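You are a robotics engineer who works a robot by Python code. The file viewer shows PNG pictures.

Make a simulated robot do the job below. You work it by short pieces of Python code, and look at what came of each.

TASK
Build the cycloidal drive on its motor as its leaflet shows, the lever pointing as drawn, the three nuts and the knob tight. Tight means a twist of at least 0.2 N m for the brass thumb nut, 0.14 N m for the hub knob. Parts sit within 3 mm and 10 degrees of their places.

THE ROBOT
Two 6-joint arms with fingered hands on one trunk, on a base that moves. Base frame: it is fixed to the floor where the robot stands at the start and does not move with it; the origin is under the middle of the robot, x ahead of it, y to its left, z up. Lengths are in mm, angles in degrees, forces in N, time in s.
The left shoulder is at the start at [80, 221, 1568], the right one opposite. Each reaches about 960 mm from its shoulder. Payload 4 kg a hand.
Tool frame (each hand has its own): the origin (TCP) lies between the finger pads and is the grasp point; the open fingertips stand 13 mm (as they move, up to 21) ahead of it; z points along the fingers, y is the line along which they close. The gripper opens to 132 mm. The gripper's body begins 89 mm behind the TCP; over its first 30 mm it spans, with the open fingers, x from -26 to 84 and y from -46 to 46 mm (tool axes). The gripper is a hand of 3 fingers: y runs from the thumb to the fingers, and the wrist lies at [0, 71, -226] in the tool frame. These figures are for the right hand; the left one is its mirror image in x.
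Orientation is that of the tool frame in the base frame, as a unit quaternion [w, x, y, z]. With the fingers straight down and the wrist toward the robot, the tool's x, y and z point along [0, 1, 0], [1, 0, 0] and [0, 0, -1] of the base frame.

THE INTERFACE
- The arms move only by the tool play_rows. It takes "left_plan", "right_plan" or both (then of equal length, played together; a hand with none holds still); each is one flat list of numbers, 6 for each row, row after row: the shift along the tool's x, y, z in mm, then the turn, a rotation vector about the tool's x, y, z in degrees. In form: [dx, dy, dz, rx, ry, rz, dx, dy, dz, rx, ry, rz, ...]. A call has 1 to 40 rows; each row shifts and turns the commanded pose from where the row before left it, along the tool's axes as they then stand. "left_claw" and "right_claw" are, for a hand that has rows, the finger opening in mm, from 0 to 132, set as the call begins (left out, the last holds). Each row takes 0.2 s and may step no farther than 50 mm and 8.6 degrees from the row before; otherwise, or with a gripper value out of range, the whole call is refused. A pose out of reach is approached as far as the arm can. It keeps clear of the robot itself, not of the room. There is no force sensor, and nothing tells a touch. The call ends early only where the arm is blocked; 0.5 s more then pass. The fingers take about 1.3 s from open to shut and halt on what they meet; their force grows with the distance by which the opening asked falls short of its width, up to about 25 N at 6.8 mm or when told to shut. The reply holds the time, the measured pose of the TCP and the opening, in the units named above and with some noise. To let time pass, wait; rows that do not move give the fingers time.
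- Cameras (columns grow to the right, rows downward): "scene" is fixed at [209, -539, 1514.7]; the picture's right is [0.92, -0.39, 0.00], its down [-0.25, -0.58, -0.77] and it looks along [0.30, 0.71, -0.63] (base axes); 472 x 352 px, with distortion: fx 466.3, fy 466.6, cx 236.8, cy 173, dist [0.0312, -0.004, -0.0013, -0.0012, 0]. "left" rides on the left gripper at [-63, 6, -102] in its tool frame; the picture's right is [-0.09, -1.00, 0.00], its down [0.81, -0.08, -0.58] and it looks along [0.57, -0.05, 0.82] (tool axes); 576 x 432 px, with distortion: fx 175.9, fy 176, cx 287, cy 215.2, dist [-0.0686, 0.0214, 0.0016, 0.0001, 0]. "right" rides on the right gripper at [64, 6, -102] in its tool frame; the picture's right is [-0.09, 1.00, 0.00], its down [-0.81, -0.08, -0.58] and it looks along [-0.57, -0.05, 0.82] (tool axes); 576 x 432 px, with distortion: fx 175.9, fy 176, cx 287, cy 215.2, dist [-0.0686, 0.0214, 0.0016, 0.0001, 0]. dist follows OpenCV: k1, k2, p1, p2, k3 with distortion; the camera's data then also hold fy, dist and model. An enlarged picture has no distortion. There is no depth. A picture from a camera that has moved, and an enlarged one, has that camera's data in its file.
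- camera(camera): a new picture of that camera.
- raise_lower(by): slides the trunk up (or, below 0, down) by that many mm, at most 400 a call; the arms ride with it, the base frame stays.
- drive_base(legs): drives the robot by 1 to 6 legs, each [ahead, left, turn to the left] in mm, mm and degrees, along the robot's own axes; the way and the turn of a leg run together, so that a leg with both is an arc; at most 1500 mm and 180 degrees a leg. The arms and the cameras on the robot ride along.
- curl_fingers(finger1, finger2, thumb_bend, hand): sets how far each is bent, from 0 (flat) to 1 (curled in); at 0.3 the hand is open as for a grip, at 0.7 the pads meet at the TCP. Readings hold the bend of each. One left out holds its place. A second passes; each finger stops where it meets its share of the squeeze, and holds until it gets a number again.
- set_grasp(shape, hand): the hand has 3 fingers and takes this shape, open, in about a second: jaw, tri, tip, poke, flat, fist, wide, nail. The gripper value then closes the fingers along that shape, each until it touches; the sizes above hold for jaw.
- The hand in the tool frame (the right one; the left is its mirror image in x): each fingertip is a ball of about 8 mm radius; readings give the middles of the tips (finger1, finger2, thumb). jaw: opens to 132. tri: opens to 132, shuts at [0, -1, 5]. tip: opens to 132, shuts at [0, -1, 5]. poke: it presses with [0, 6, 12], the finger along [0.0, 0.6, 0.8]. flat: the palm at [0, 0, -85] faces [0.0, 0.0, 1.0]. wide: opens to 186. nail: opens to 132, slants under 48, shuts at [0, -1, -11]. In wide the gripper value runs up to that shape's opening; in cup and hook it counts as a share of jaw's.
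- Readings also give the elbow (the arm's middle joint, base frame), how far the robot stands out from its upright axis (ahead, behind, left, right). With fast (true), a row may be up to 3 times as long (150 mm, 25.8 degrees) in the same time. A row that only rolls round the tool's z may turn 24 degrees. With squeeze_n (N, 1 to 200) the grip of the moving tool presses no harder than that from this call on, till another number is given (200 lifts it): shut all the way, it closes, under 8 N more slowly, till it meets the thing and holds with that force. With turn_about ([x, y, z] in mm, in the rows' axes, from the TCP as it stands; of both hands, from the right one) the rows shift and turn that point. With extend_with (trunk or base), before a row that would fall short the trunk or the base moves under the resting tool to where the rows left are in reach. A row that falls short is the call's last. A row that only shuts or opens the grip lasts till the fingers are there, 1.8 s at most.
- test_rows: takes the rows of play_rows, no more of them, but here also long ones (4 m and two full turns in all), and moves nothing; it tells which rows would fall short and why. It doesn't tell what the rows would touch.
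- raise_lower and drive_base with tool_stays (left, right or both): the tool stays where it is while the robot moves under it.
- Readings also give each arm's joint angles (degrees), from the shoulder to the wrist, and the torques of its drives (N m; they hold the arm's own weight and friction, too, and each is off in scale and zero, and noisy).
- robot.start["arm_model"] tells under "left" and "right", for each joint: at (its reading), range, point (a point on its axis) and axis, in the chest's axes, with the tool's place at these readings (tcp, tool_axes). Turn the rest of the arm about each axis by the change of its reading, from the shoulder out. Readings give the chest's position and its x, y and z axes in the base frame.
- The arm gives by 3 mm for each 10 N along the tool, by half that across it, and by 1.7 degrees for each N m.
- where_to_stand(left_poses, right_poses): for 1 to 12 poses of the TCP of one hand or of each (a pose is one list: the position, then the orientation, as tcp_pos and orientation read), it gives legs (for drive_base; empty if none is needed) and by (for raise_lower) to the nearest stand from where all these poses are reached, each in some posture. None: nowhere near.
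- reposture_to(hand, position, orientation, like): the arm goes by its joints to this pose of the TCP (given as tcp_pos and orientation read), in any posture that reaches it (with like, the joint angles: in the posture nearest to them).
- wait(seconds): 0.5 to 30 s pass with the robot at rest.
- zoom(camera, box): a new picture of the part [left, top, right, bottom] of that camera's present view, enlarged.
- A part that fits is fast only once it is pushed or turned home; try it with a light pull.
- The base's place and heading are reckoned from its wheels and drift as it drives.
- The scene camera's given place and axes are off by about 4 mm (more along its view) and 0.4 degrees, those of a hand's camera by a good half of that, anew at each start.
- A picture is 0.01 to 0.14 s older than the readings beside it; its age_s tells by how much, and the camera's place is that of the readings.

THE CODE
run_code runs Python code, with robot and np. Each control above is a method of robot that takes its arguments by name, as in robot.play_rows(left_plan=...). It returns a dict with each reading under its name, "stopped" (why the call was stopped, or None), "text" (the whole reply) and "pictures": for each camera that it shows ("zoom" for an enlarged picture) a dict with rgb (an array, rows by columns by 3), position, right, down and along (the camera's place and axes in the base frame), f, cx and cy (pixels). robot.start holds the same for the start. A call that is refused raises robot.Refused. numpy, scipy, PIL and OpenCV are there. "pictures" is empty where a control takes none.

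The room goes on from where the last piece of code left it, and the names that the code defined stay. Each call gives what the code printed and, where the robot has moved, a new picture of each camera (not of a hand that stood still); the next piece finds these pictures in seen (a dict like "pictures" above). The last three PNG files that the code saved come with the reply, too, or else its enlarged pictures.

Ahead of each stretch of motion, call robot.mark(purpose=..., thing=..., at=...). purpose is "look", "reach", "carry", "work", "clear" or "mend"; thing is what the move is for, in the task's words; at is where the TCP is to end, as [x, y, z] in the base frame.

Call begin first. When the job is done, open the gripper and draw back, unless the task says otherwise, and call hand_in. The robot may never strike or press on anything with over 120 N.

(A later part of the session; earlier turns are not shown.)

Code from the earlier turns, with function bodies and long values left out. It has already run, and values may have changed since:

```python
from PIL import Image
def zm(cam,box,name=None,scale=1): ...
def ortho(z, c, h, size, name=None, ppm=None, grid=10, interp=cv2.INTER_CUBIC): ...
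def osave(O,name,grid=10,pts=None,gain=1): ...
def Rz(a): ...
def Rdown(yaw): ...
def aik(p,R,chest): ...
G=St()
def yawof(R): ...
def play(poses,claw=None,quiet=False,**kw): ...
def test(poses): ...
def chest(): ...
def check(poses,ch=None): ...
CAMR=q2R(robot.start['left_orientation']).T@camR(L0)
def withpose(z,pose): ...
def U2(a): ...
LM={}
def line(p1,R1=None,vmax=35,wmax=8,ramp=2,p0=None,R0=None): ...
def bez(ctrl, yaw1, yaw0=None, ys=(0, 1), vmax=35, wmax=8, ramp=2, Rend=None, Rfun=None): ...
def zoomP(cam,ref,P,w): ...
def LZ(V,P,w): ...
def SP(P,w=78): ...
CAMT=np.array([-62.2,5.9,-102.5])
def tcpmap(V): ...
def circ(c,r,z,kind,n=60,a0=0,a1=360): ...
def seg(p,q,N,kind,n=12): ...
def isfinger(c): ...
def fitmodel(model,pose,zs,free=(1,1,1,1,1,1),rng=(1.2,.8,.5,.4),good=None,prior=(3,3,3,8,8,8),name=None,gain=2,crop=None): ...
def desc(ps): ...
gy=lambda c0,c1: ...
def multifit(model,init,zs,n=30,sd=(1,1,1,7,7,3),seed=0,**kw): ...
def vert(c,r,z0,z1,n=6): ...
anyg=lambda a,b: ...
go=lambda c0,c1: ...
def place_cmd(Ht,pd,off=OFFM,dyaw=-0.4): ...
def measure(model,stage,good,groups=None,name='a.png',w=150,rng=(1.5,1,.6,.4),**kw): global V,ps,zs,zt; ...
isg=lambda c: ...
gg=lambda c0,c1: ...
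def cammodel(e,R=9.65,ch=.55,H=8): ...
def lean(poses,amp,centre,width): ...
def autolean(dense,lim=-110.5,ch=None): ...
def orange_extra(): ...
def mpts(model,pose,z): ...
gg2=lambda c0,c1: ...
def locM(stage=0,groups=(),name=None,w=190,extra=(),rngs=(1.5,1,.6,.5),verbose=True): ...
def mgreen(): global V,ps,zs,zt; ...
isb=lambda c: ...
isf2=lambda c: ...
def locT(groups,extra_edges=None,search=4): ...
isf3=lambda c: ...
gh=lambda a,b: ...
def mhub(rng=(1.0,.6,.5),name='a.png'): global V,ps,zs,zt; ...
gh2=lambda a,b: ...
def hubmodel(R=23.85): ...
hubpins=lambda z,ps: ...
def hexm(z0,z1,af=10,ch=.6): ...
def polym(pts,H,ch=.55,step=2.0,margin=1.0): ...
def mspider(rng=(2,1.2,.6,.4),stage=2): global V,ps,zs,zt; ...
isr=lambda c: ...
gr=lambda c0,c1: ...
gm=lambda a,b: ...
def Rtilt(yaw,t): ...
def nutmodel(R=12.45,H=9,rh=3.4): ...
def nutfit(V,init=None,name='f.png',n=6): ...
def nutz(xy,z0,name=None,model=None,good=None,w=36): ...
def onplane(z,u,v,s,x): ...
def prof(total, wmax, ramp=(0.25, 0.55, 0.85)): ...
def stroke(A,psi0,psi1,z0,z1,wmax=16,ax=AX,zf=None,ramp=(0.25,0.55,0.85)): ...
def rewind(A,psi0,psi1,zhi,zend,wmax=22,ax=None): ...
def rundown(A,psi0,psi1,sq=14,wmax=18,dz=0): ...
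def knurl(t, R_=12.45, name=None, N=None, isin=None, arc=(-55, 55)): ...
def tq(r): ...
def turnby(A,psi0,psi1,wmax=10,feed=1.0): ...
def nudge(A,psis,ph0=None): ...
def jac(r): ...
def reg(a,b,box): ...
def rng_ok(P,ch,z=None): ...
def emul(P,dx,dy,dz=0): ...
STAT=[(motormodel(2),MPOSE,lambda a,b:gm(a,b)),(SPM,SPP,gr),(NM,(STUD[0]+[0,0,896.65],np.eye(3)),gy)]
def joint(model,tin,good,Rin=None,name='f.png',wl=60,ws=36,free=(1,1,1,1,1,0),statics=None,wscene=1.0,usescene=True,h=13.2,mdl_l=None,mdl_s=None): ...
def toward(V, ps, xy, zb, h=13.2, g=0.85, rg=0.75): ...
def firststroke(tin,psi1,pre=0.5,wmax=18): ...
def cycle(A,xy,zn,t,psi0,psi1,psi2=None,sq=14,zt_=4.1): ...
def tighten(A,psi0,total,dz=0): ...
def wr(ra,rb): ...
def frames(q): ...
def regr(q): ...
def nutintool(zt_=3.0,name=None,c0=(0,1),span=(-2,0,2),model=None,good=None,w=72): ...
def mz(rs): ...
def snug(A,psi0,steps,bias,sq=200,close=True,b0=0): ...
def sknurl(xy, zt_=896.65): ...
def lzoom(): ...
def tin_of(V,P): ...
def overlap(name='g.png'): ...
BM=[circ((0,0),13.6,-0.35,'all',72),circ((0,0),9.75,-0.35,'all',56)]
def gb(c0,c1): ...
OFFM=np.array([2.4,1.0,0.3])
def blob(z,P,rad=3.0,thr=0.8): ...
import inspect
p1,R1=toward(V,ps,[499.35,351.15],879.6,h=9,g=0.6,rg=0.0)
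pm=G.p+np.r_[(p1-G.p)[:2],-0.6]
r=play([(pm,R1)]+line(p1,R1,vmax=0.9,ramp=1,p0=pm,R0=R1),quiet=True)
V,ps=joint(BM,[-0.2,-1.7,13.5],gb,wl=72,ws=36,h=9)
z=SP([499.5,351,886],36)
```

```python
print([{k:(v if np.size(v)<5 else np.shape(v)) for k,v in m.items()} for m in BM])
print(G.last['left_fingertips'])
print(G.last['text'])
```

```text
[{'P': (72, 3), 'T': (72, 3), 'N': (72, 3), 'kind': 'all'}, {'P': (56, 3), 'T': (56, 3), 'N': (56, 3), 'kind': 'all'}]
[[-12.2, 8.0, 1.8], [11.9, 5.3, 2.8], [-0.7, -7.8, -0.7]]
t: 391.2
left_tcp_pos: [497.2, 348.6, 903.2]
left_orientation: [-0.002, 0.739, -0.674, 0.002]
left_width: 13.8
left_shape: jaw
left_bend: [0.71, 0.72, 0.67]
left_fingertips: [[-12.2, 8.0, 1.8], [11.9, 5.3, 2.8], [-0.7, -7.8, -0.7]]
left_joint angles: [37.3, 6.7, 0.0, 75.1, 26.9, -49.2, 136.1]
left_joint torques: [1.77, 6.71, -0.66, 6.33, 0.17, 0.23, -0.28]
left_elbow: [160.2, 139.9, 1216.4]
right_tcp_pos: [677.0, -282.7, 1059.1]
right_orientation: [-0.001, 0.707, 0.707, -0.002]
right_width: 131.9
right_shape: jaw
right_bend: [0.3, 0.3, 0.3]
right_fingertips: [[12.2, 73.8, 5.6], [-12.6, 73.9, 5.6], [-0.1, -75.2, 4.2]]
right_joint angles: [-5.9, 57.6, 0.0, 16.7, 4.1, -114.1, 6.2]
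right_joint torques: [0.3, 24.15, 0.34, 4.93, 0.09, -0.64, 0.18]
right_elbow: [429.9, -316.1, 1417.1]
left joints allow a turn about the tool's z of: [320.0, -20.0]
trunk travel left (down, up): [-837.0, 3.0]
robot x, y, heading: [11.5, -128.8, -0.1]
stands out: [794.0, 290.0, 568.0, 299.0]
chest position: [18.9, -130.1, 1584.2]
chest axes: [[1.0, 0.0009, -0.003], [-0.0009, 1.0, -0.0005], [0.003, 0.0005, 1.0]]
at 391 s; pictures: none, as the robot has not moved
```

```python
print([np.linalg.norm(m['P'][0,:2]) for m in BM],[m['P'][0,2] for m in BM])
z=SP([499.5,351,886],36)
best=None
psb=fitmodel([BM[int(np.argmax([np.linalg.norm(m['P'][0,:2]) for m in BM]))]],(np.array([499.4,351.1,887.8]),np.eye(3)),[z],free=(0,0,1,1,1,0),good=gb,name='a.png')
print(desc(psb))
zl=SP([418,236,803],55); Image.fromarray(zl['rgb']).resize((944,704),Image.LANCZOS).save('s.png')
O=ortho(zl,(418,236),805.2,90,name='o.png')
print({k:v for k,v in LM.items()})
```

```text
[np.float64(13.6), np.float64(9.75)] [np.float64(-0.35), np.float64(-0.35)]
fit n [21] med res 0.066 dx [ 0.    0.   -1.11 -3.6  -3.38  0.  ]
p [499.4  351.1  886.69] heading 0.1 tilt 4.9 toward 133
{'pin0': (array([503.96, 318.22, 871.72]), 3.5), 'pin1': (array([527.99, 333.9 , 871.72]), 3.5), 'pin2': (array([530.72, 362.47, 871.72]), 3.5), 'pin3': (array([510.08, 382.41, 871.72]), 3.5), 'pin4': (array([481.63, 378.7 , 871.72]), 3.5), 'pin5': (array([466.78, 354.15, 871.72]), 3.5), 'pin6': (array([476.72, 327.23, 871.72]), 3.5), 'stud0': (array([546.25, 357.07, 893.12]), 2.1), 'stud1': (array([471.18, 388.3 , 893.12]), 2.1), 'stud2': (array([481.67, 307.67, 893.12]), 2.1), 'bl0': (array([538.14, -49.37, 804.72]), 5.0), 'or0': (array([517.76,  40.97, 804.72]), 5.0), 'bl1': (array([521.3 , -42.99, 804.72]), 5.0), 'or1': (array([503.31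,  51.72, 804.72]), 5.0), 'bl2': (array([507.35, -54.38, 804.72]), 5.0), 'or2': (array([486.78,  44.58, 804.72]), 5.0), 'bl3': (array([510.24, -72.15, 804.72]), 5.0), 'or3': (array([484.7 ,  26.69, 804.72]), 5.0), 'bl4': (array([527.07, -78.54, 804.72]), 5.0), 'or4': (array([499.15,  15.95, 804.72]), 5.0), 'bl5': (array([541.02, -67.15, 804.72]), 5.0), 'or5': (array([515.68,  23.09, 804.72]), 5.0), 'blc': (array([524.19, -60.76, 804.72]), 10.3), 'orc': (array([501.23,  33.83, 804.72]), 10.3), 'sp0': (array([538.11, 188.76, 804.86]), 3.5), 'sp1': (array([518.14, 109.94, 804.86]), 3.5), 'sp2': (array([459.86, 166.64, 804.86]), 3.5), 'spc': (array([505.37, 155.11, 804.86]), 16.5), 'yel': (array([612.64, -15.45, 804.64]), 9.6), 'grn': (array([622.97, -76.05, 804.64]), 9.6), 'nut1': (array([422.74, -22.57, 810.36]), 3.6), 'nut2': (array([447.33, -97.97, 810.36]), 3.6), 'nut3': (array([488.91, 252.9 , 810.36]), 3.5), 'knob': (array([598.95,  42.17, 810.2 ]), 3.1), 'lv1': (array([404.79, 248.07, 805.23]), 2.1), 'lv2': (array([395.91, 256.15, 805.23]), 2.1), 'bear': (array([404.6,  99.4, 803. ]), 10.0)}
at 391 s; pictures: a.png, s.png, o.png
```

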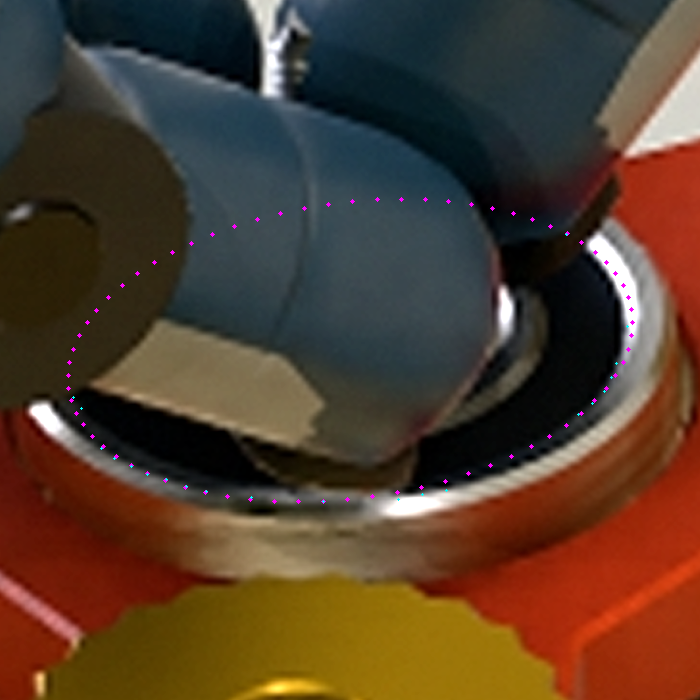

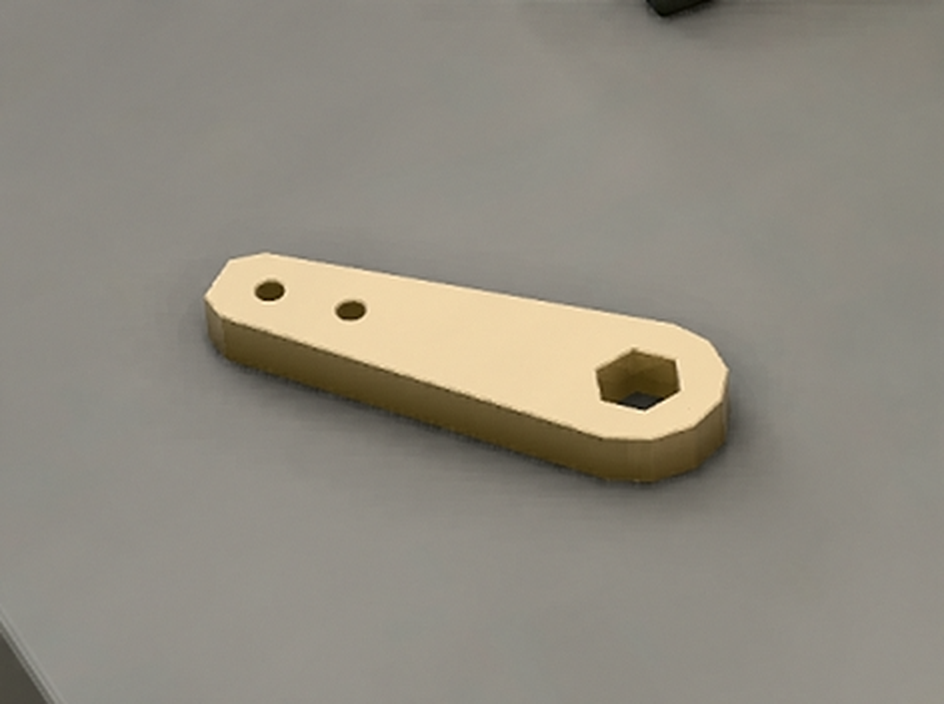

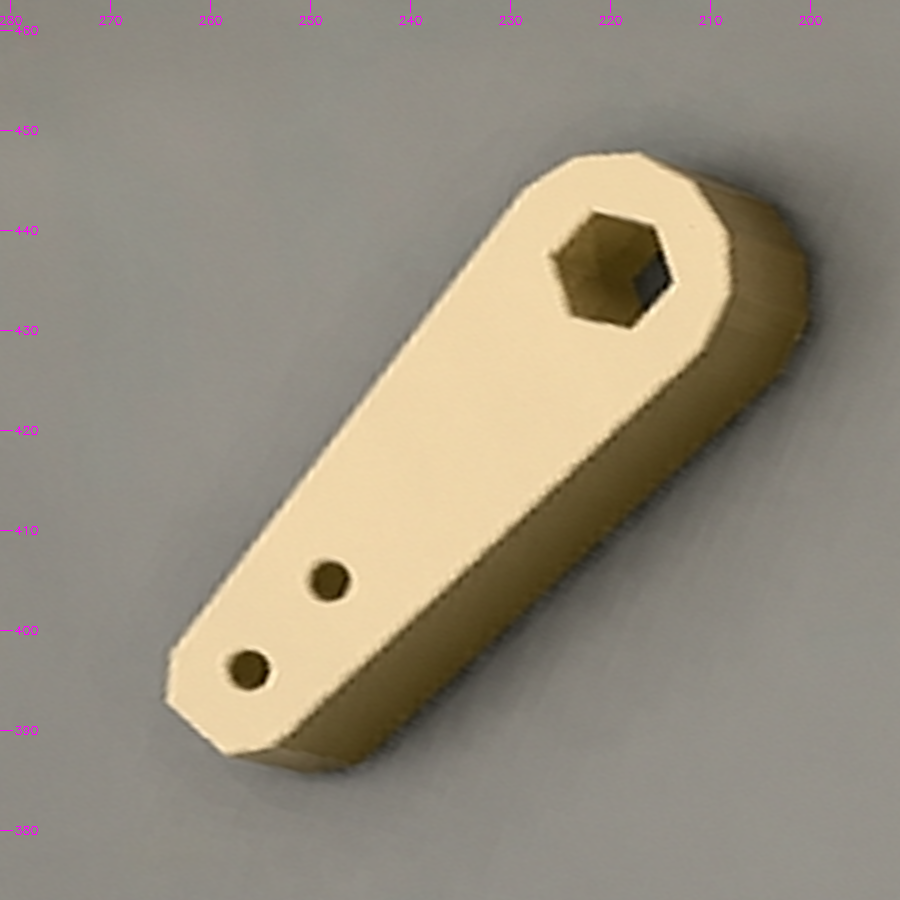

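```python
z=zm('scene',[325,175,395,240],'a.png',2.2)
z=zm('scene',[372,155,422,205],'b.png',2)
z=zm('scene',[245,125,295,175],'c.png',2)
```

```text
at 391 s; pictures: a.png, b.png, c.png
```

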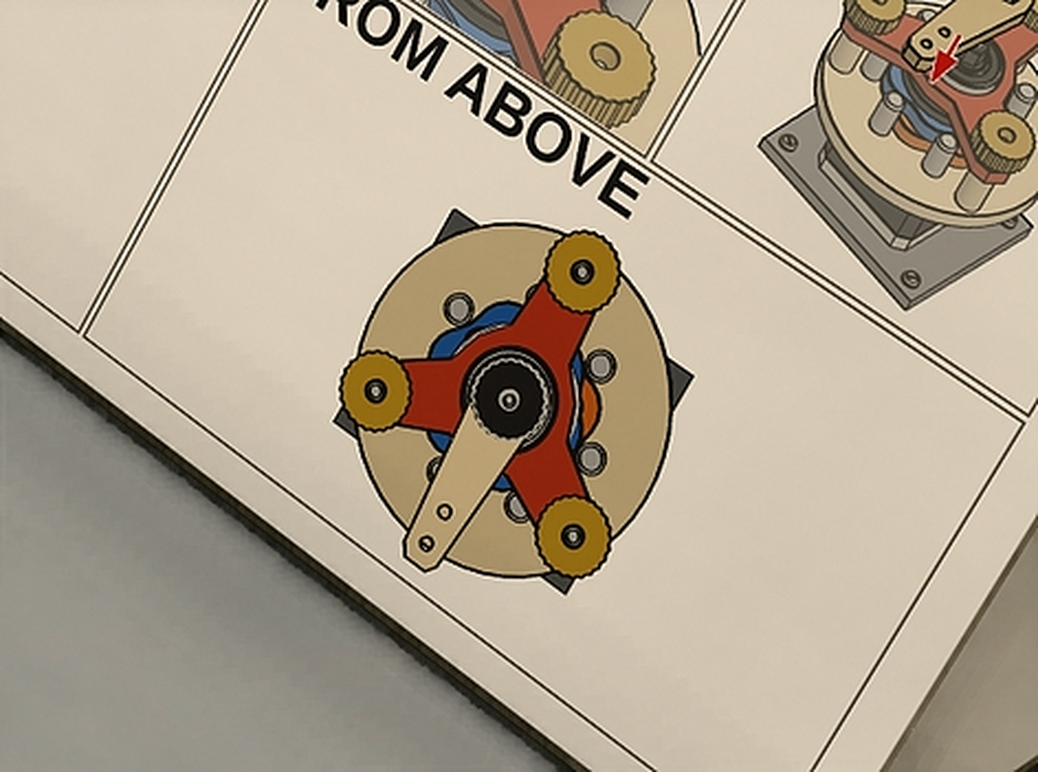

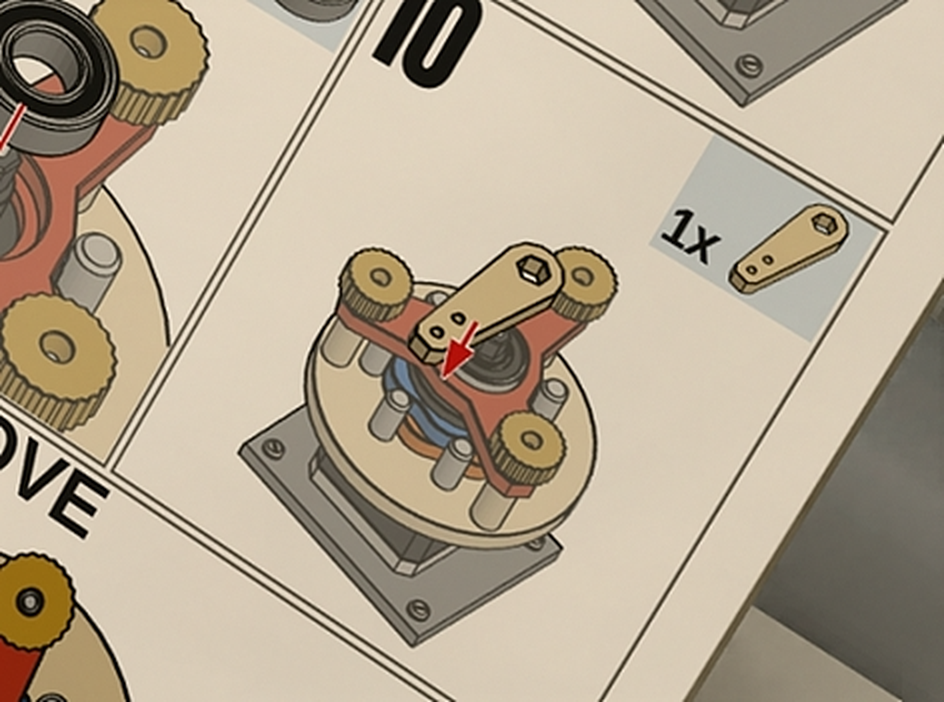

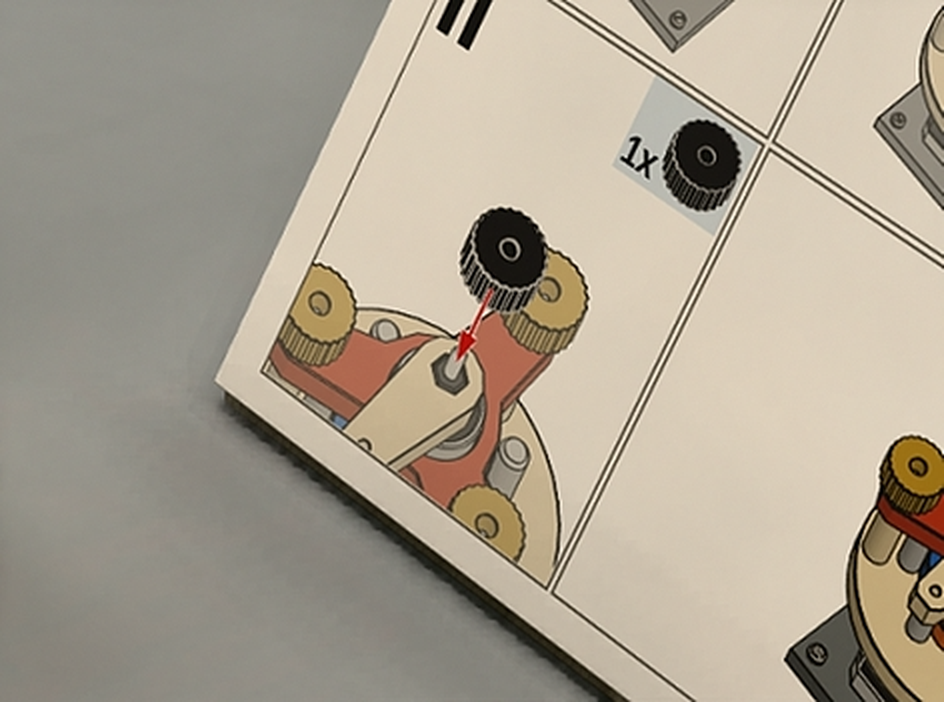

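```python
robot.mark(purpose='clear',thing='bearing',at=[float(G.p[0]),float(G.p[1]),float(G.p[2]+34)])
p=G.p.copy()
poses=[(p+[0,0,dz],G.R) for dz in (0.3,1.2,3.5,8,15,24,31,34)]
r=play(poses,claw=24,quiet=True); print(r['t'],r['left_width'],tq(r))
V,_=joint(None,[0,0,0],gy,name=None)
zl=LZ(V,[499.5,351,887],60); zs=SP([499.5,351,887],36)
psb=fitmodel(BM,(np.array([499.4,351.1,887.8]),np.eye(3)),[zl,zs],free=(1,1,1,1,1,0),good=gb,name='a.png')
print(desc(psb))
```

```text
393.9 23.6 tq [0.34, 0.49, -0.34] yawerr -0.81
n [77, 57, 120, 91, 64] [] med 0.123 | tcp [497.08 351.38 935.24] tcp-cmd [ 2.07  1.51 -0.43] rot [ 0.3  -0.17 -0.9 ]
fit n [83, 105] med res 0.079 dx [-0.26  0.26 -0.32 -0.46  0.18  0.  ]
p [499.14 351.36 887.48] heading -0.0 tilt 0.5 toward 69
at 394 s; pictures: scene, left, a.png
```

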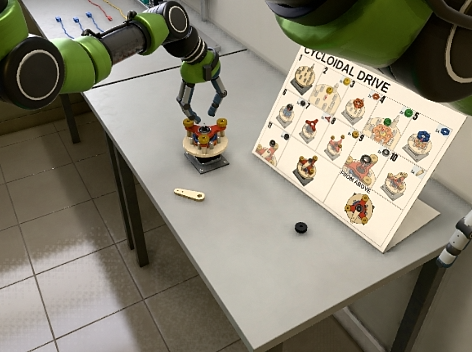

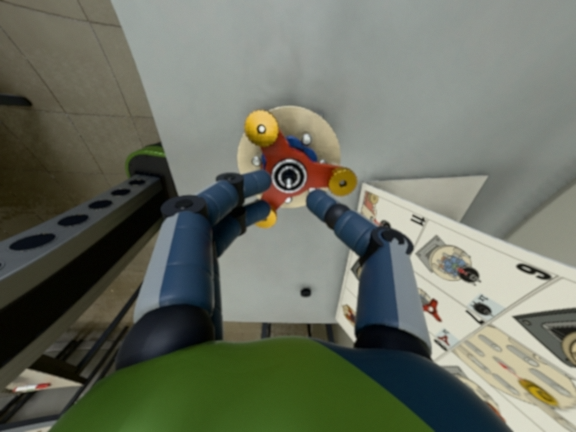

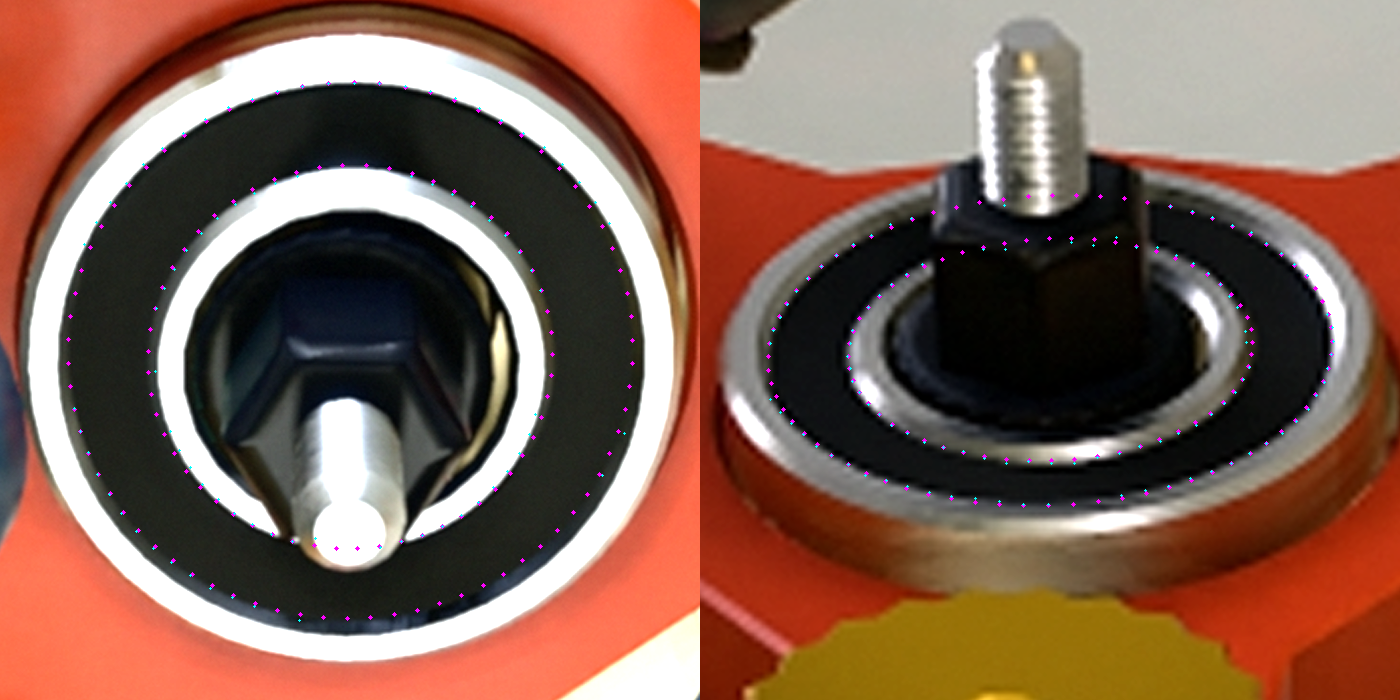

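```python
zl=LZ(V,[499.5,351,895],32); zs=SP([499.5,351,895],22)
O1=ortho(zl,(499.5,351.2),896.2,24); O2=ortho(zs,(499.5,351.2),896.2,24)
def hexpts(c,af,h0,n=10):
    R=af/2/np.cos(np.pi/6); v=[np.array(c[:2])+R*U2(h0+60*k)[:2] for k in range(7)]
    return np.vstack([a+(b-a)*np.linspace(0,1,n,endpoint=False)[:,None] for a,b in zip(v[:-1],v[1:])])
osave(O1,'a.png',2,pts=hexpts((499.5,351.2),9.6,7.45),gain=2.5); osave(O2,'b.png',2,pts=hexpts((499.5,351.2),9.6,7.45),gain=2.5)
# stud top by triangulation
SM=[circ((0,0),1.55,0,'all',20),vert((0,0),2.45,-7,-2,6)]
pst=fitmodel(SM,(np.array([499.4,351.2,905.3]),np.eye(3)),[zl,zs],free=(1,1,1,0,0,0),good=anyg,name='c.png',gain=1)
print(desc(pst))
```

```text
fit n [32, 30] med res 0.060 dx [-0.59 -0.19 -0.01  0.    0.    0.  ]
p [498.81 351.01 905.29] heading 0.0 tilt 0.0 toward 0
at 394 s; pictures: a.png, b.png, c.png
```

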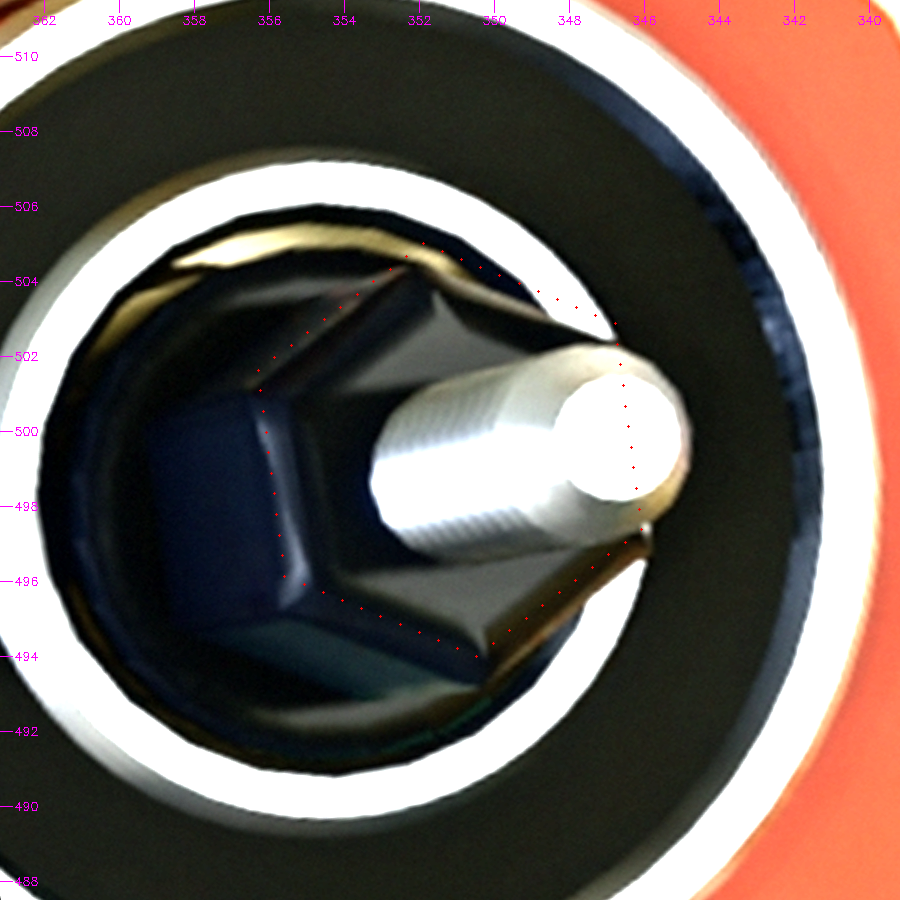

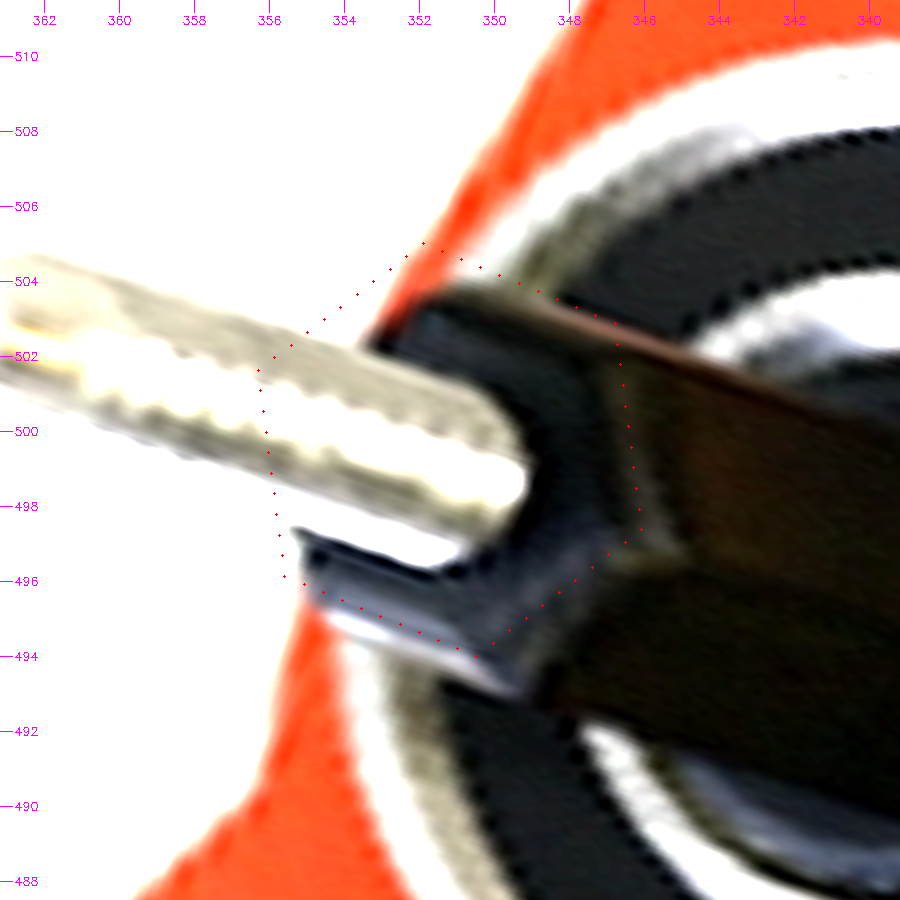

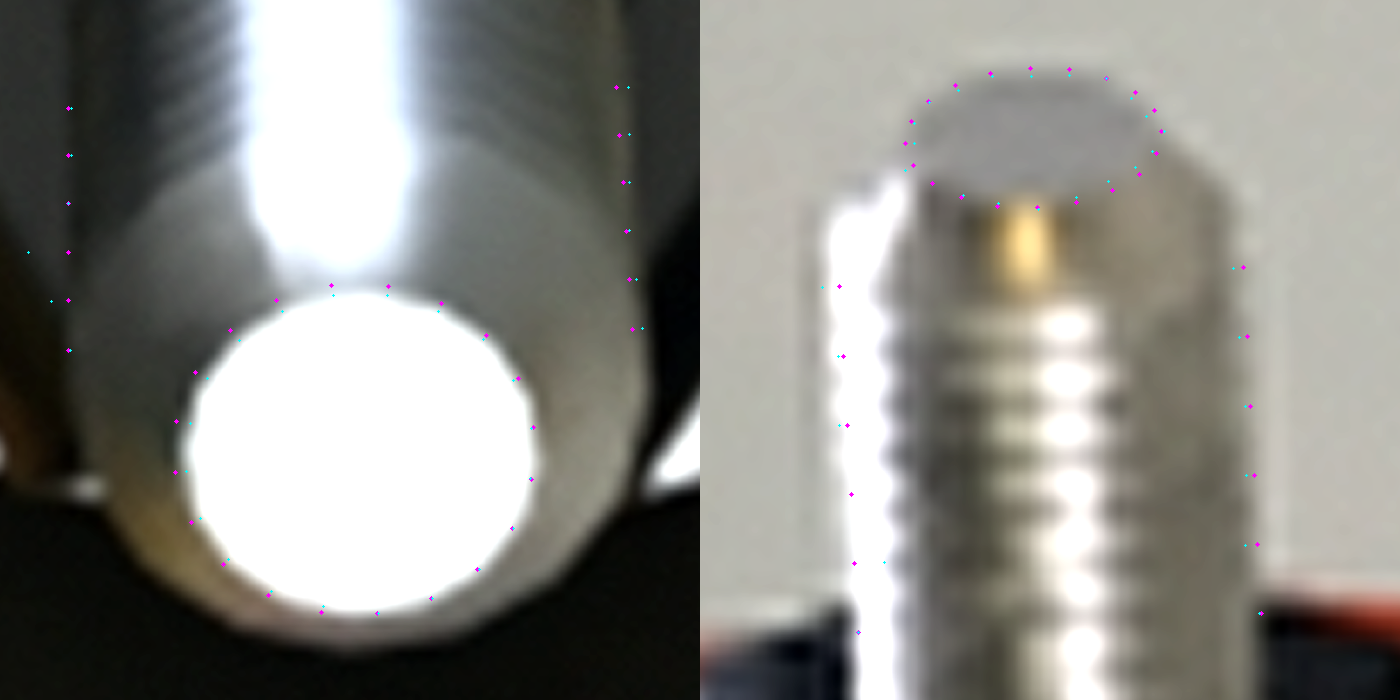

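```python
HX=np.array([498.85,351.1])
zs=SP([418,236,803],55)
O=ortho(zs,(418,236),805.2,90)
pix_=[(524,188),(578,157),(640,153),(694,181),(728,232),(731,294),(705,348),(275,744),(227,755),(167,701),(172,651)]
W=np.array([[O['c'][0]-(v-449.5)/10,O['c'][1]-(u-449.5)/10] for u,v in pix_])
c0=np.array([436.0,219.8]); Rl=Rz(138)[:2,:2]
print(((W-c0)@Rl).round(2))
hp=[(594,211),(655,223),(673,282),(633,329),(571,316),(551,257)]
Wh=np.array([[O['c'][0]-(v-449.5)/10,O['c'][1]-(u-449.5)/10] for u,v in hp]); print(((Wh-c0)@Rl).round(2),Wh.mean(0))
for psi in (51,55,97,100):
    for P in ([425,230,812],[425,230,840],[484,349,910],[484,349,935]):
        q=aik(np.array(P,float),Rdown(psi),chest()); print(psi,P,None if q is None else q.round(0))
```

```text
[[ -0.2  -11.96]
 [ -6.12 -10.02]
 [-10.56  -5.68]
 [-12.1    0.21]
 [-10.58   6.15]
 [ -6.18  10.52]
 [ -0.42  12.2 ]
 [ 57.78   6.74]
 [ 61.81   3.91]
 [ 61.81  -4.16]
 [ 57.76  -7.13]]
[[-3.18 -5.21]
 [-6.37  0.12]
 [-3.19  5.41]
 [ 2.98  5.58]
 [ 6.17  0.1 ]
 [ 3.12 -5.33]] [435.98 219.67]
51 [425, 230, 812] [ 27.  16.   0.  45.  15. -98.  21.]
51 [425, 230, 840] [  27.   13.    0.   55.   15. -105.   23.]
51 [484, 349, 910] [  36.   31.    0.   40.   10. -110.   15.]
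51 [484, 349, 935] [  36.   28.    0.   49.   11. -116.   17.]
55 [425, 230, 812] [ 28.  16.   0.  45.  17. -98.  24.]
55 [425, 230, 840] [  28.   12.    0.   56.   17. -105.   26.]
55 [484, 349, 910] [  36.   30.    0.   41.   13. -109.   19.]
55 [484, 349, 935] [  36.   28.    0.   49.   13. -115.   20.]
97 [425, 230, 812] [ 33.   8.   0.  56.  35. -86.  54.]
97 [425, 230, 840] [ 33.   6.   0.  65.  35. -91.  58.]
97 [484, 349, 910] [ 41.  23.   0.  53.  33. -99.  55.]
97 [484, 349, 935] [  41.   21.    0.   60.   33. -104.   58.]
100 [425, 230, 812] [ 33.   8.   0.  57.  36. -84.  57.]
100 [425, 230, 840] [ 33.   5.   0.  65.  36. -89.  60.]
100 [484, 349, 910] [ 41.  22.   0.  54.  34. -98.  57.]
100 [484, 349, 935] [  41.   21.    0.   61.   34. -102.   60.]
at 394 s; pictures: 1211_zoom.png
```

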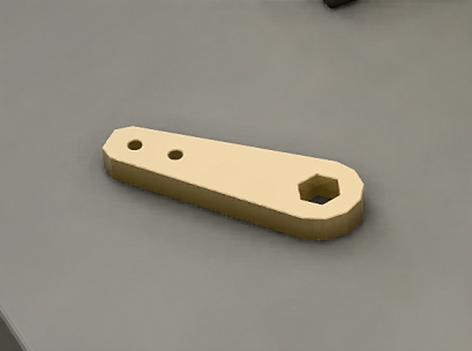

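```python
LP=[(0,-12.05),(57.9,-6.95),(61.85,-4),(61.85,4),(57.9,6.95),(0,12.05)]+[tuple(12.05*U2(a)[:2]) for a in (120,150,180,210,240)]
def levermodel():
    m=[];pts=np.array(LP,float)
    for a,b in zip(pts,np.roll(pts,-1,0)):
        L=np.linalg.norm(b-a);t=(b-a)/L;n=np.array([t[1],-t[0],0]);k=max(3,int(L/1.5));a2=a+t*.8;b2=b-t*.8
        m+=[seg([*a2,-.1],[*b2,-.1],n,'all',k)]
    for k in range(6):
        a=6.2*U2(60*k);b=6.2*U2(60*k+60);t=(b-a)/6.2
        m+=[seg(a+t*.8+[0,0,-.1],b-t*.8+[0,0,-.1],-U2(60*k+30),'all',6)]
    m+=[circ((42,0),2.1,-.1,'all',16),circ((54,0),2.1,-.1,'all',16)]
    return m
LVM=levermodel()
def isl(c): return (c[...,0]>c[...,2]*1.2+8)&(c[...,0]>120)&(c[...,1]>c[...,0]*.78)&(c[...,2]>c[...,0]*.5)
gl=lambda c0,c1:(isl(c0)|isl(c1))&~(isfinger(c0)|isfinger(c1))
LV=fitmodel(LVM,(np.array([436,219.7,805.2]),Rz(138)),[zs],free=(1,1,0,0,0,1),good=gl,name='a.png',gain=1); print(desc(LV))
SG=15.0
GP=LV[0]+LV[1]@[SG,0,0]; PSL=51.0
# the pinch centres at tool (0,-1.3)
goal=GP-Rdown(PSL)@[0,-1.3,0]; goal[2]=805.2+11
print(goal)
hov=goal-np.r_[OFFM[:2]*0.8,0]+[0,0,11]
poses=bez([[490,335,945],[440,250,905],[hov[0],hov[1],870],hov],PSL,yaw0=186,ys=(0,0.92),vmax=22,wmax=8.3)
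check(poses); test(poses)
print(np.array([np.r_[p,yawof(R)] for p,R in poses]).round(0))
```

```text
fit n [179] med res 0.053 dx [-0.03  0.18  0.    0.    0.   -0.23]
p [435.97 219.88 805.2 ] heading 137.8 tilt 0.0 toward 0
[425.68 230.97 816.2 ]
20 rows; q min [  27.    4.    0.   51.   15. -108.   22.] max [ 38.  14.   0.  83.  40. -55. 138.] jump 8.0
20 rows; every row is in reach
left fingertips at the last pose, as now bent (base frame): [[446.0, 238.0, 822.0], [427.0, 254.0, 822.0], [410.0, 215.0, 823.0]]
[[ 493.  344.  937. -176.]
 [ 488.  336.  936.  179.]
 [ 483.  326.  933.  171.]
 [ 478.  318.  930.  163.]
 [ 474.  310.  927.  155.]
 [ 469.  302.  923.  147.]
 [ 465.  295.  919.  139.]
 [ 461.  288.  915.  131.]
 [ 457.  282.  911.  123.]
 [ 453.  275.  906.  115.]
 [ 450.  269.  902.  107.]
 [ 446.  264.  897.   99.]
 [ 443.  258.  892.   91.]
 [ 439.  253.  886.   83.]
 [ 436.  247.  880.   75.]
 [ 432.  242.  872.   68.]
 [ 429.  238.  863.   60.]
 [ 425.  232.  848.   52.]
 [ 424.  230.  834.   51.]
 [ 424.  230.  827.   51.]]
at 394 s; pictures: scene, a.png
```

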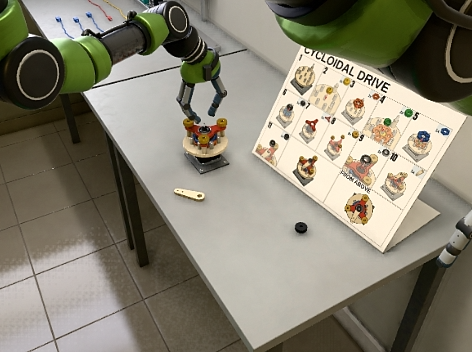

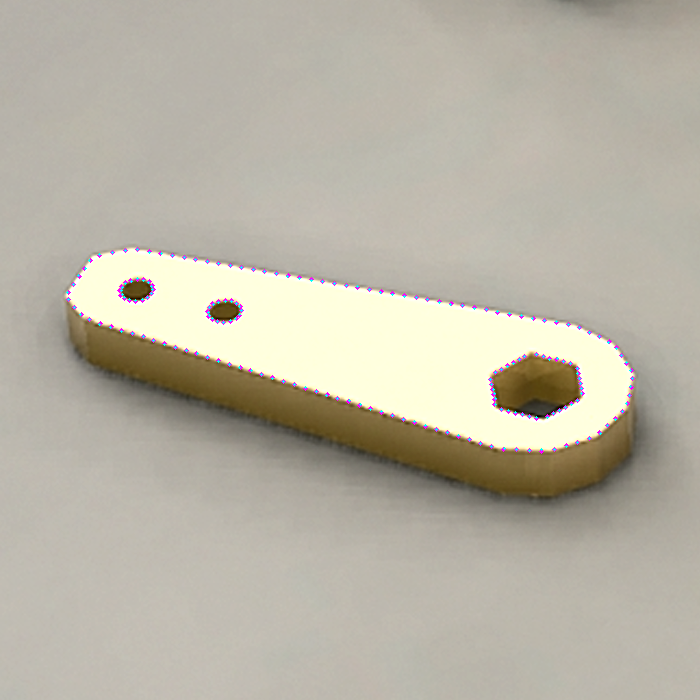

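```python
poses=bez([[482,325,945],[430,238,940],[hov[0],hov[1],875],hov],PSL,yaw0=186,ys=(0,0.92),vmax=22,wmax=8.3)
ok=check(poses)
print(np.array([np.r_[p,yawof(R)] for p,R in poses]).round(0)[4:12])
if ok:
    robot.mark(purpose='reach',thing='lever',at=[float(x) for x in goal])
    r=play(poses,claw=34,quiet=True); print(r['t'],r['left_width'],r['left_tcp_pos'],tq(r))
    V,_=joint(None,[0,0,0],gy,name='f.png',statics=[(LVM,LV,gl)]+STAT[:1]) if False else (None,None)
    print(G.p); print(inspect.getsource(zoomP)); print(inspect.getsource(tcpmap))
```

```text
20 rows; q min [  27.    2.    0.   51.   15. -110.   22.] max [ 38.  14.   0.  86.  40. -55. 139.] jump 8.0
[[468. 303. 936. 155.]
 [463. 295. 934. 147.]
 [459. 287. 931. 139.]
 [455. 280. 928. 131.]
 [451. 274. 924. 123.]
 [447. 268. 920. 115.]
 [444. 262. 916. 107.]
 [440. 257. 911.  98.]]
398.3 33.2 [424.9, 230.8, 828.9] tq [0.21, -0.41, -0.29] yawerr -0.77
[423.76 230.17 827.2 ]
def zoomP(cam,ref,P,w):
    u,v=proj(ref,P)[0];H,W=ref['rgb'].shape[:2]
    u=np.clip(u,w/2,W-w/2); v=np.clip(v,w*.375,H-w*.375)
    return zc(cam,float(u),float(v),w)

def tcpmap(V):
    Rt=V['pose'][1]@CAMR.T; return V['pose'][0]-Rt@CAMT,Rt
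at 398 s; pictures: scene, left
```

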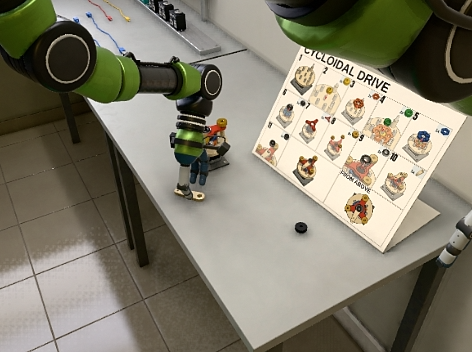

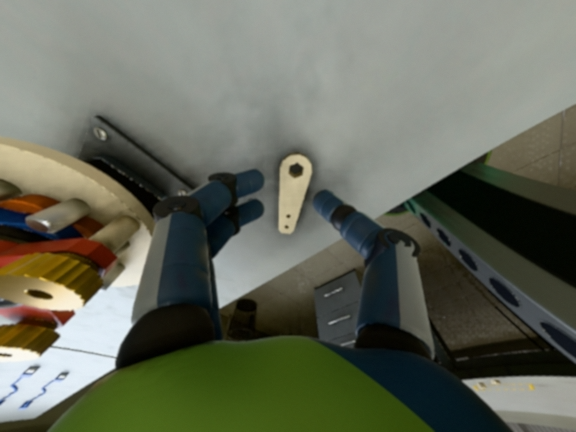

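```python
def levertool(init,name='a.png',w=100,free=(1,1,1,0,0,1),good=None):
    # lever pose in a frame where the tool stands at its nominal pose
    ref=robot.camera(camera='left')['pictures']['left']
    Rt0=Rz(-0.9)@G.R; pt0=G.p.copy(); pose=(pt0+Rt0@CAMT,Rt0@CAMR)
    z=withpose(zoomP('left',withpose(ref,pose),init[0]+init[1]@[22,0,0],w),pose)
    ps=multifit(LVM,init,[z],n=14,sd=(1.2,1.2,1,0,0,1.5) if not free[3] else (1,1,.7,2,2,2),free=free,good=good or gl,name=name,gain=1)
    return ps,Rt0.T@(ps[0]-pt0),Rt0.T@ps[1],z
psl,t,Rr,zl=levertool((LV[0]-[1.8,1,1],LV[1]))
print(desc(psl),t)
err=LV[0]-psl[0]; print('tcp-cmd',err, 'grip point in tool',t+Rr@[SG,0,0],'lever dir in tool',np.degrees(np.arctan2(Rr[1,0],Rr[0,0])))
print(G.last['left_fingertips'])
```

```text
13.2 p [435.09 218.1  805.26] heading 141.1 tilt 0.0 toward 0
6.0 p [432.29 218.65 802.21] heading 138.5 tilt 0.0 toward 0
5.7 p [434.76 216.06 806.69] heading 133.6 tilt 0.0 toward 0
4.9 p [432.45 218.27 802.69] heading 134.3 tilt 0.0 toward 0
fit n [64] med res 0.077 dx [-0.39 -0.26 -0.17  0.    0.   -0.49]
p [434.69 217.85 805.08] heading 140.6 tilt 0.0 toward 0 [-16.29  -2.44  22.12]
tcp-cmd [1.28 2.03 0.12] grip point in tool [-1.29 -2.56 22.12] lever dir in tool -0.4667166564832043
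[[-11.9, 25.3, 6.0], [12.2, 25.8, 5.8], [0.1, -26.2, 3.5]]
at 398 s; pictures: a.png
```

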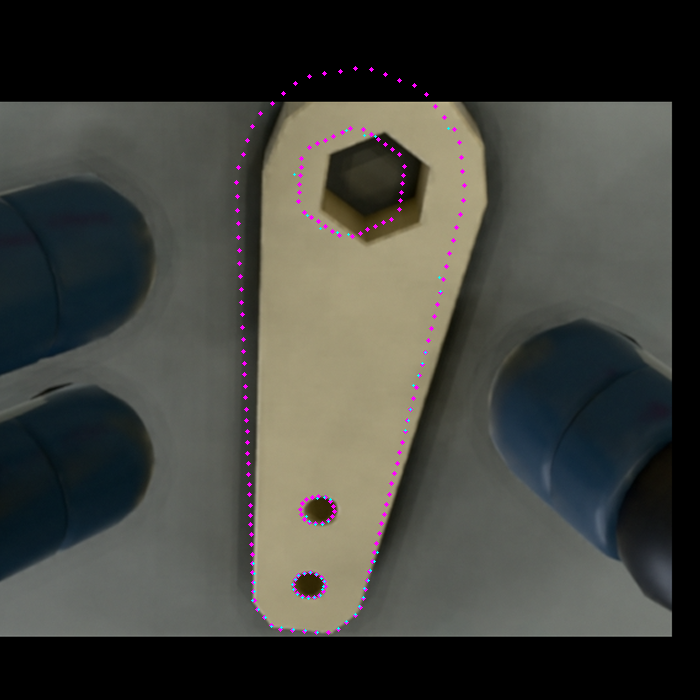

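```python
def isl(c): return (c[...,0]>c[...,2]*1.18+4)&(c[...,0]>100)&(c[...,1]>c[...,0]*.78)&(c[...,2]>c[...,0]*.5)
psl,t,Rr,zl=levertool((np.array([433.3,216.2,805.1]),LV[1]),w=130)
print(desc(psl),t)
err=LV[0]-psl[0]; print('tcp-cmd',err, 'grip point in tool',t+Rr@[SG,0,0],'lever dir in tool',np.degrees(np.arctan2(Rr[1,0],Rr[0,0])))
```

```text
44.8 p [432.55 216.24 804.39] heading 137.8 tilt 0.0 toward 0
44.8 p [432.56 216.23 804.39] heading 137.8 tilt 0.0 toward 0
44.8 p [432.55 216.24 804.39] heading 137.8 tilt 0.0 toward 0
44.8 p [432.54 216.25 804.34] heading 137.8 tilt 0.0 toward 0
fit n [178] med res 0.051 dx [ 0.   -0.01  0.01  0.    0.    0.  ]
p [432.56 216.23 804.4 ] heading 137.8 tilt 0.0 toward 0 [-15.69  -5.05  22.8 ]
tcp-cmd [3.41 3.65 0.8 ] grip point in tool [-0.7  -4.45 22.8 ] lever dir in tool 2.3164082561554884
at 398 s; pictures: a.png
```

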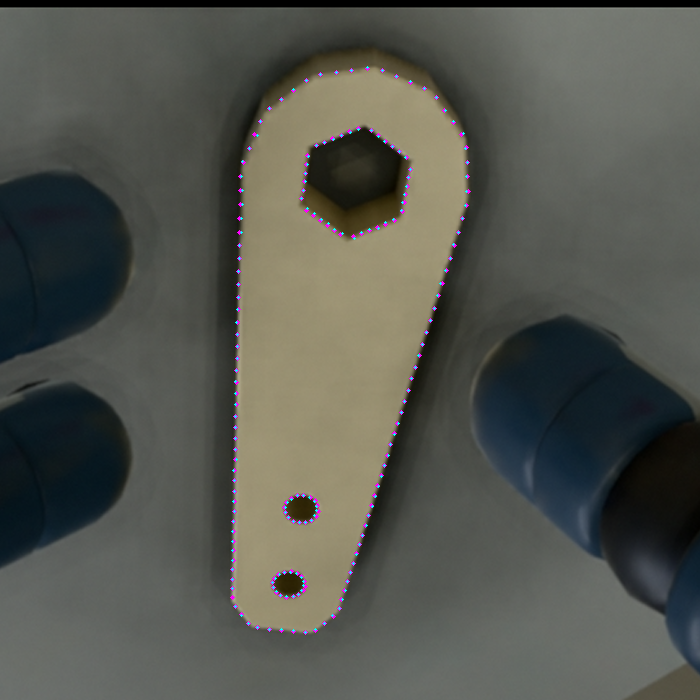

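```python
d=G.R@np.array([-0.5,-3.8,11.8])
p1=G.p+d
poses=[(G.p+d*[.55,.55,.25],G.R),(G.p+d*[.95,.95,.6],G.R),(G.p+d*[1,1,.87],G.R),(p1,G.R)]
r=play(poses,quiet=True); print(r['t'],r['left_width'],r['left_tcp_pos'],tq(r))
psl,t,Rr,zl=levertool((psl[0],psl[1]),w=140)
print('grip point in tool',t+Rr@[SG,0,0],'lever dir in tool',np.degrees(np.arctan2(Rr[1,0],Rr[0,0])))
```

```text
399.3 33.2 [422.9, 227.2, 817.0] tq [0.28, -0.47, -0.28] yawerr -0.77
44.8 p [432.44 217.4  804.63] heading 137.7 tilt 0.0 toward 0
44.8 p [432.44 217.41 804.63] heading 137.7 tilt 0.0 toward 0
44.8 p [432.45 217.4  804.63] heading 137.7 tilt 0.0 toward 0
44.8 p [432.45 217.4  804.63] heading 137.7 tilt 0.0 toward 0
fit n [179] med res 0.059 dx [-0.01  0.01 -0.02  0.    0.   -0.  ]
grip point in tool [ 0.71  0.19 10.8 ] lever dir in tool 2.372772077805562
at 399 s; pictures: scene, left, a.png
```

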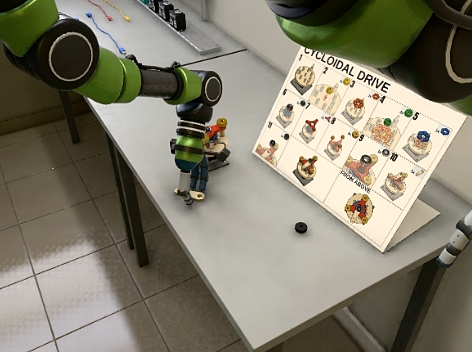

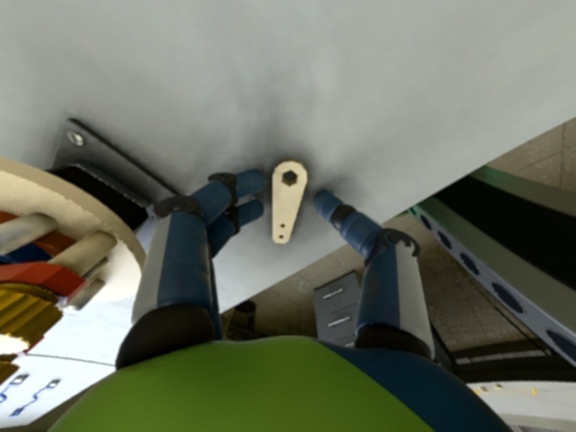

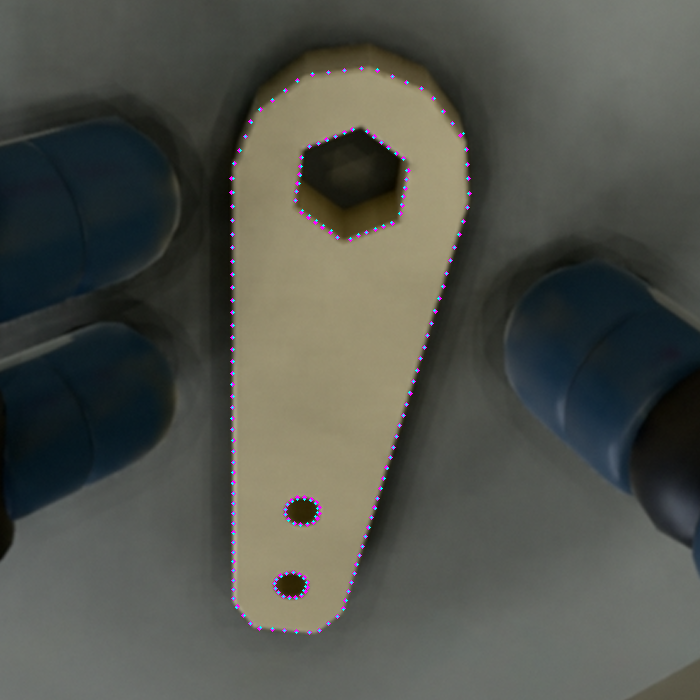

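```python
r=play([(G.p.copy(),G.R)],claw=0,squeeze_n=12,quiet=True); print(r['t'],r['left_width'],r['left_tcp_pos'],r['left_fingertips'],tq(r))
if r['left_width']>8:
    robot.mark(purpose='carry',thing='lever',at=[481.5,348.0,907.5])
    p=G.p.copy(); zs_=np.cumsum([.4,.4,.4,.4,1.2,2.8,5.3,5])
    r=play([(p+[0,0,z_],G.R) for z_ in zs_],quiet=True); print(r['t'],r['left_width'],r['left_tcp_pos'],r['left_fingertips'],tq(r))
    Rt0=Rz(-0.9)@G.R
    psl,t,Rr,zl=levertool((G.p+Rt0@[-14.3,-1,13],Rt0@Rr),w=140,free=(1,1,1,1,1,1))
    print(desc(psl),'hex in tool',t,'grip point in tool',t+Rr@[SG,0,0],'lever dir in tool',np.degrees(np.arctan2(Rr[1,0],Rr[0,0])))
z=SP([420,233,818],60); Image.fromarray(z['rgb']).resize((944,704),Image.LANCZOS).save('s.png')
```

```text
400.6 14.2 [422.5, 227.1, 817.3] [[-12.0, 15.4, 5.7], [11.9, 14.9, 6.7], [0.6, -16.5, 4.3]] tq [0.07, -0.29, -0.26] yawerr -0.77
402.8 10.1 [421.6, 228.6, 831.8] [[-11.7, 10.9, 5.1], [12.4, 11.1, 4.4], [0.2, -12.1, 2.8]] tq [0.15, -0.41, -0.19] yawerr -0.77
32.2 p [431.13 214.92 816.72] heading 136.2 tilt 1.6 toward 18
32.2 p [431.12 214.92 816.69] heading 136.2 tilt 1.7 toward 18
32.0 p [431.23 214.87 817.03] heading 136.2 tilt 0.9 toward 10
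32.0 p [431.18 214.9  816.89] heading 136.2 tilt 1.2 toward 14
fit n [131] med res 0.039 dx [-0.02  0.01 -0.05 -0.03  0.06 -0.01]
p [431.11 214.93 816.67] heading 136.2 tilt 1.7 toward 18 hex in tool [-14.86  -3.19  14.63] grip point in tool [ 0.11 -2.17 14.43] lever dir in tool 3.90051806978557
at 403 s; pictures: scene, left, a.png, s.png
```

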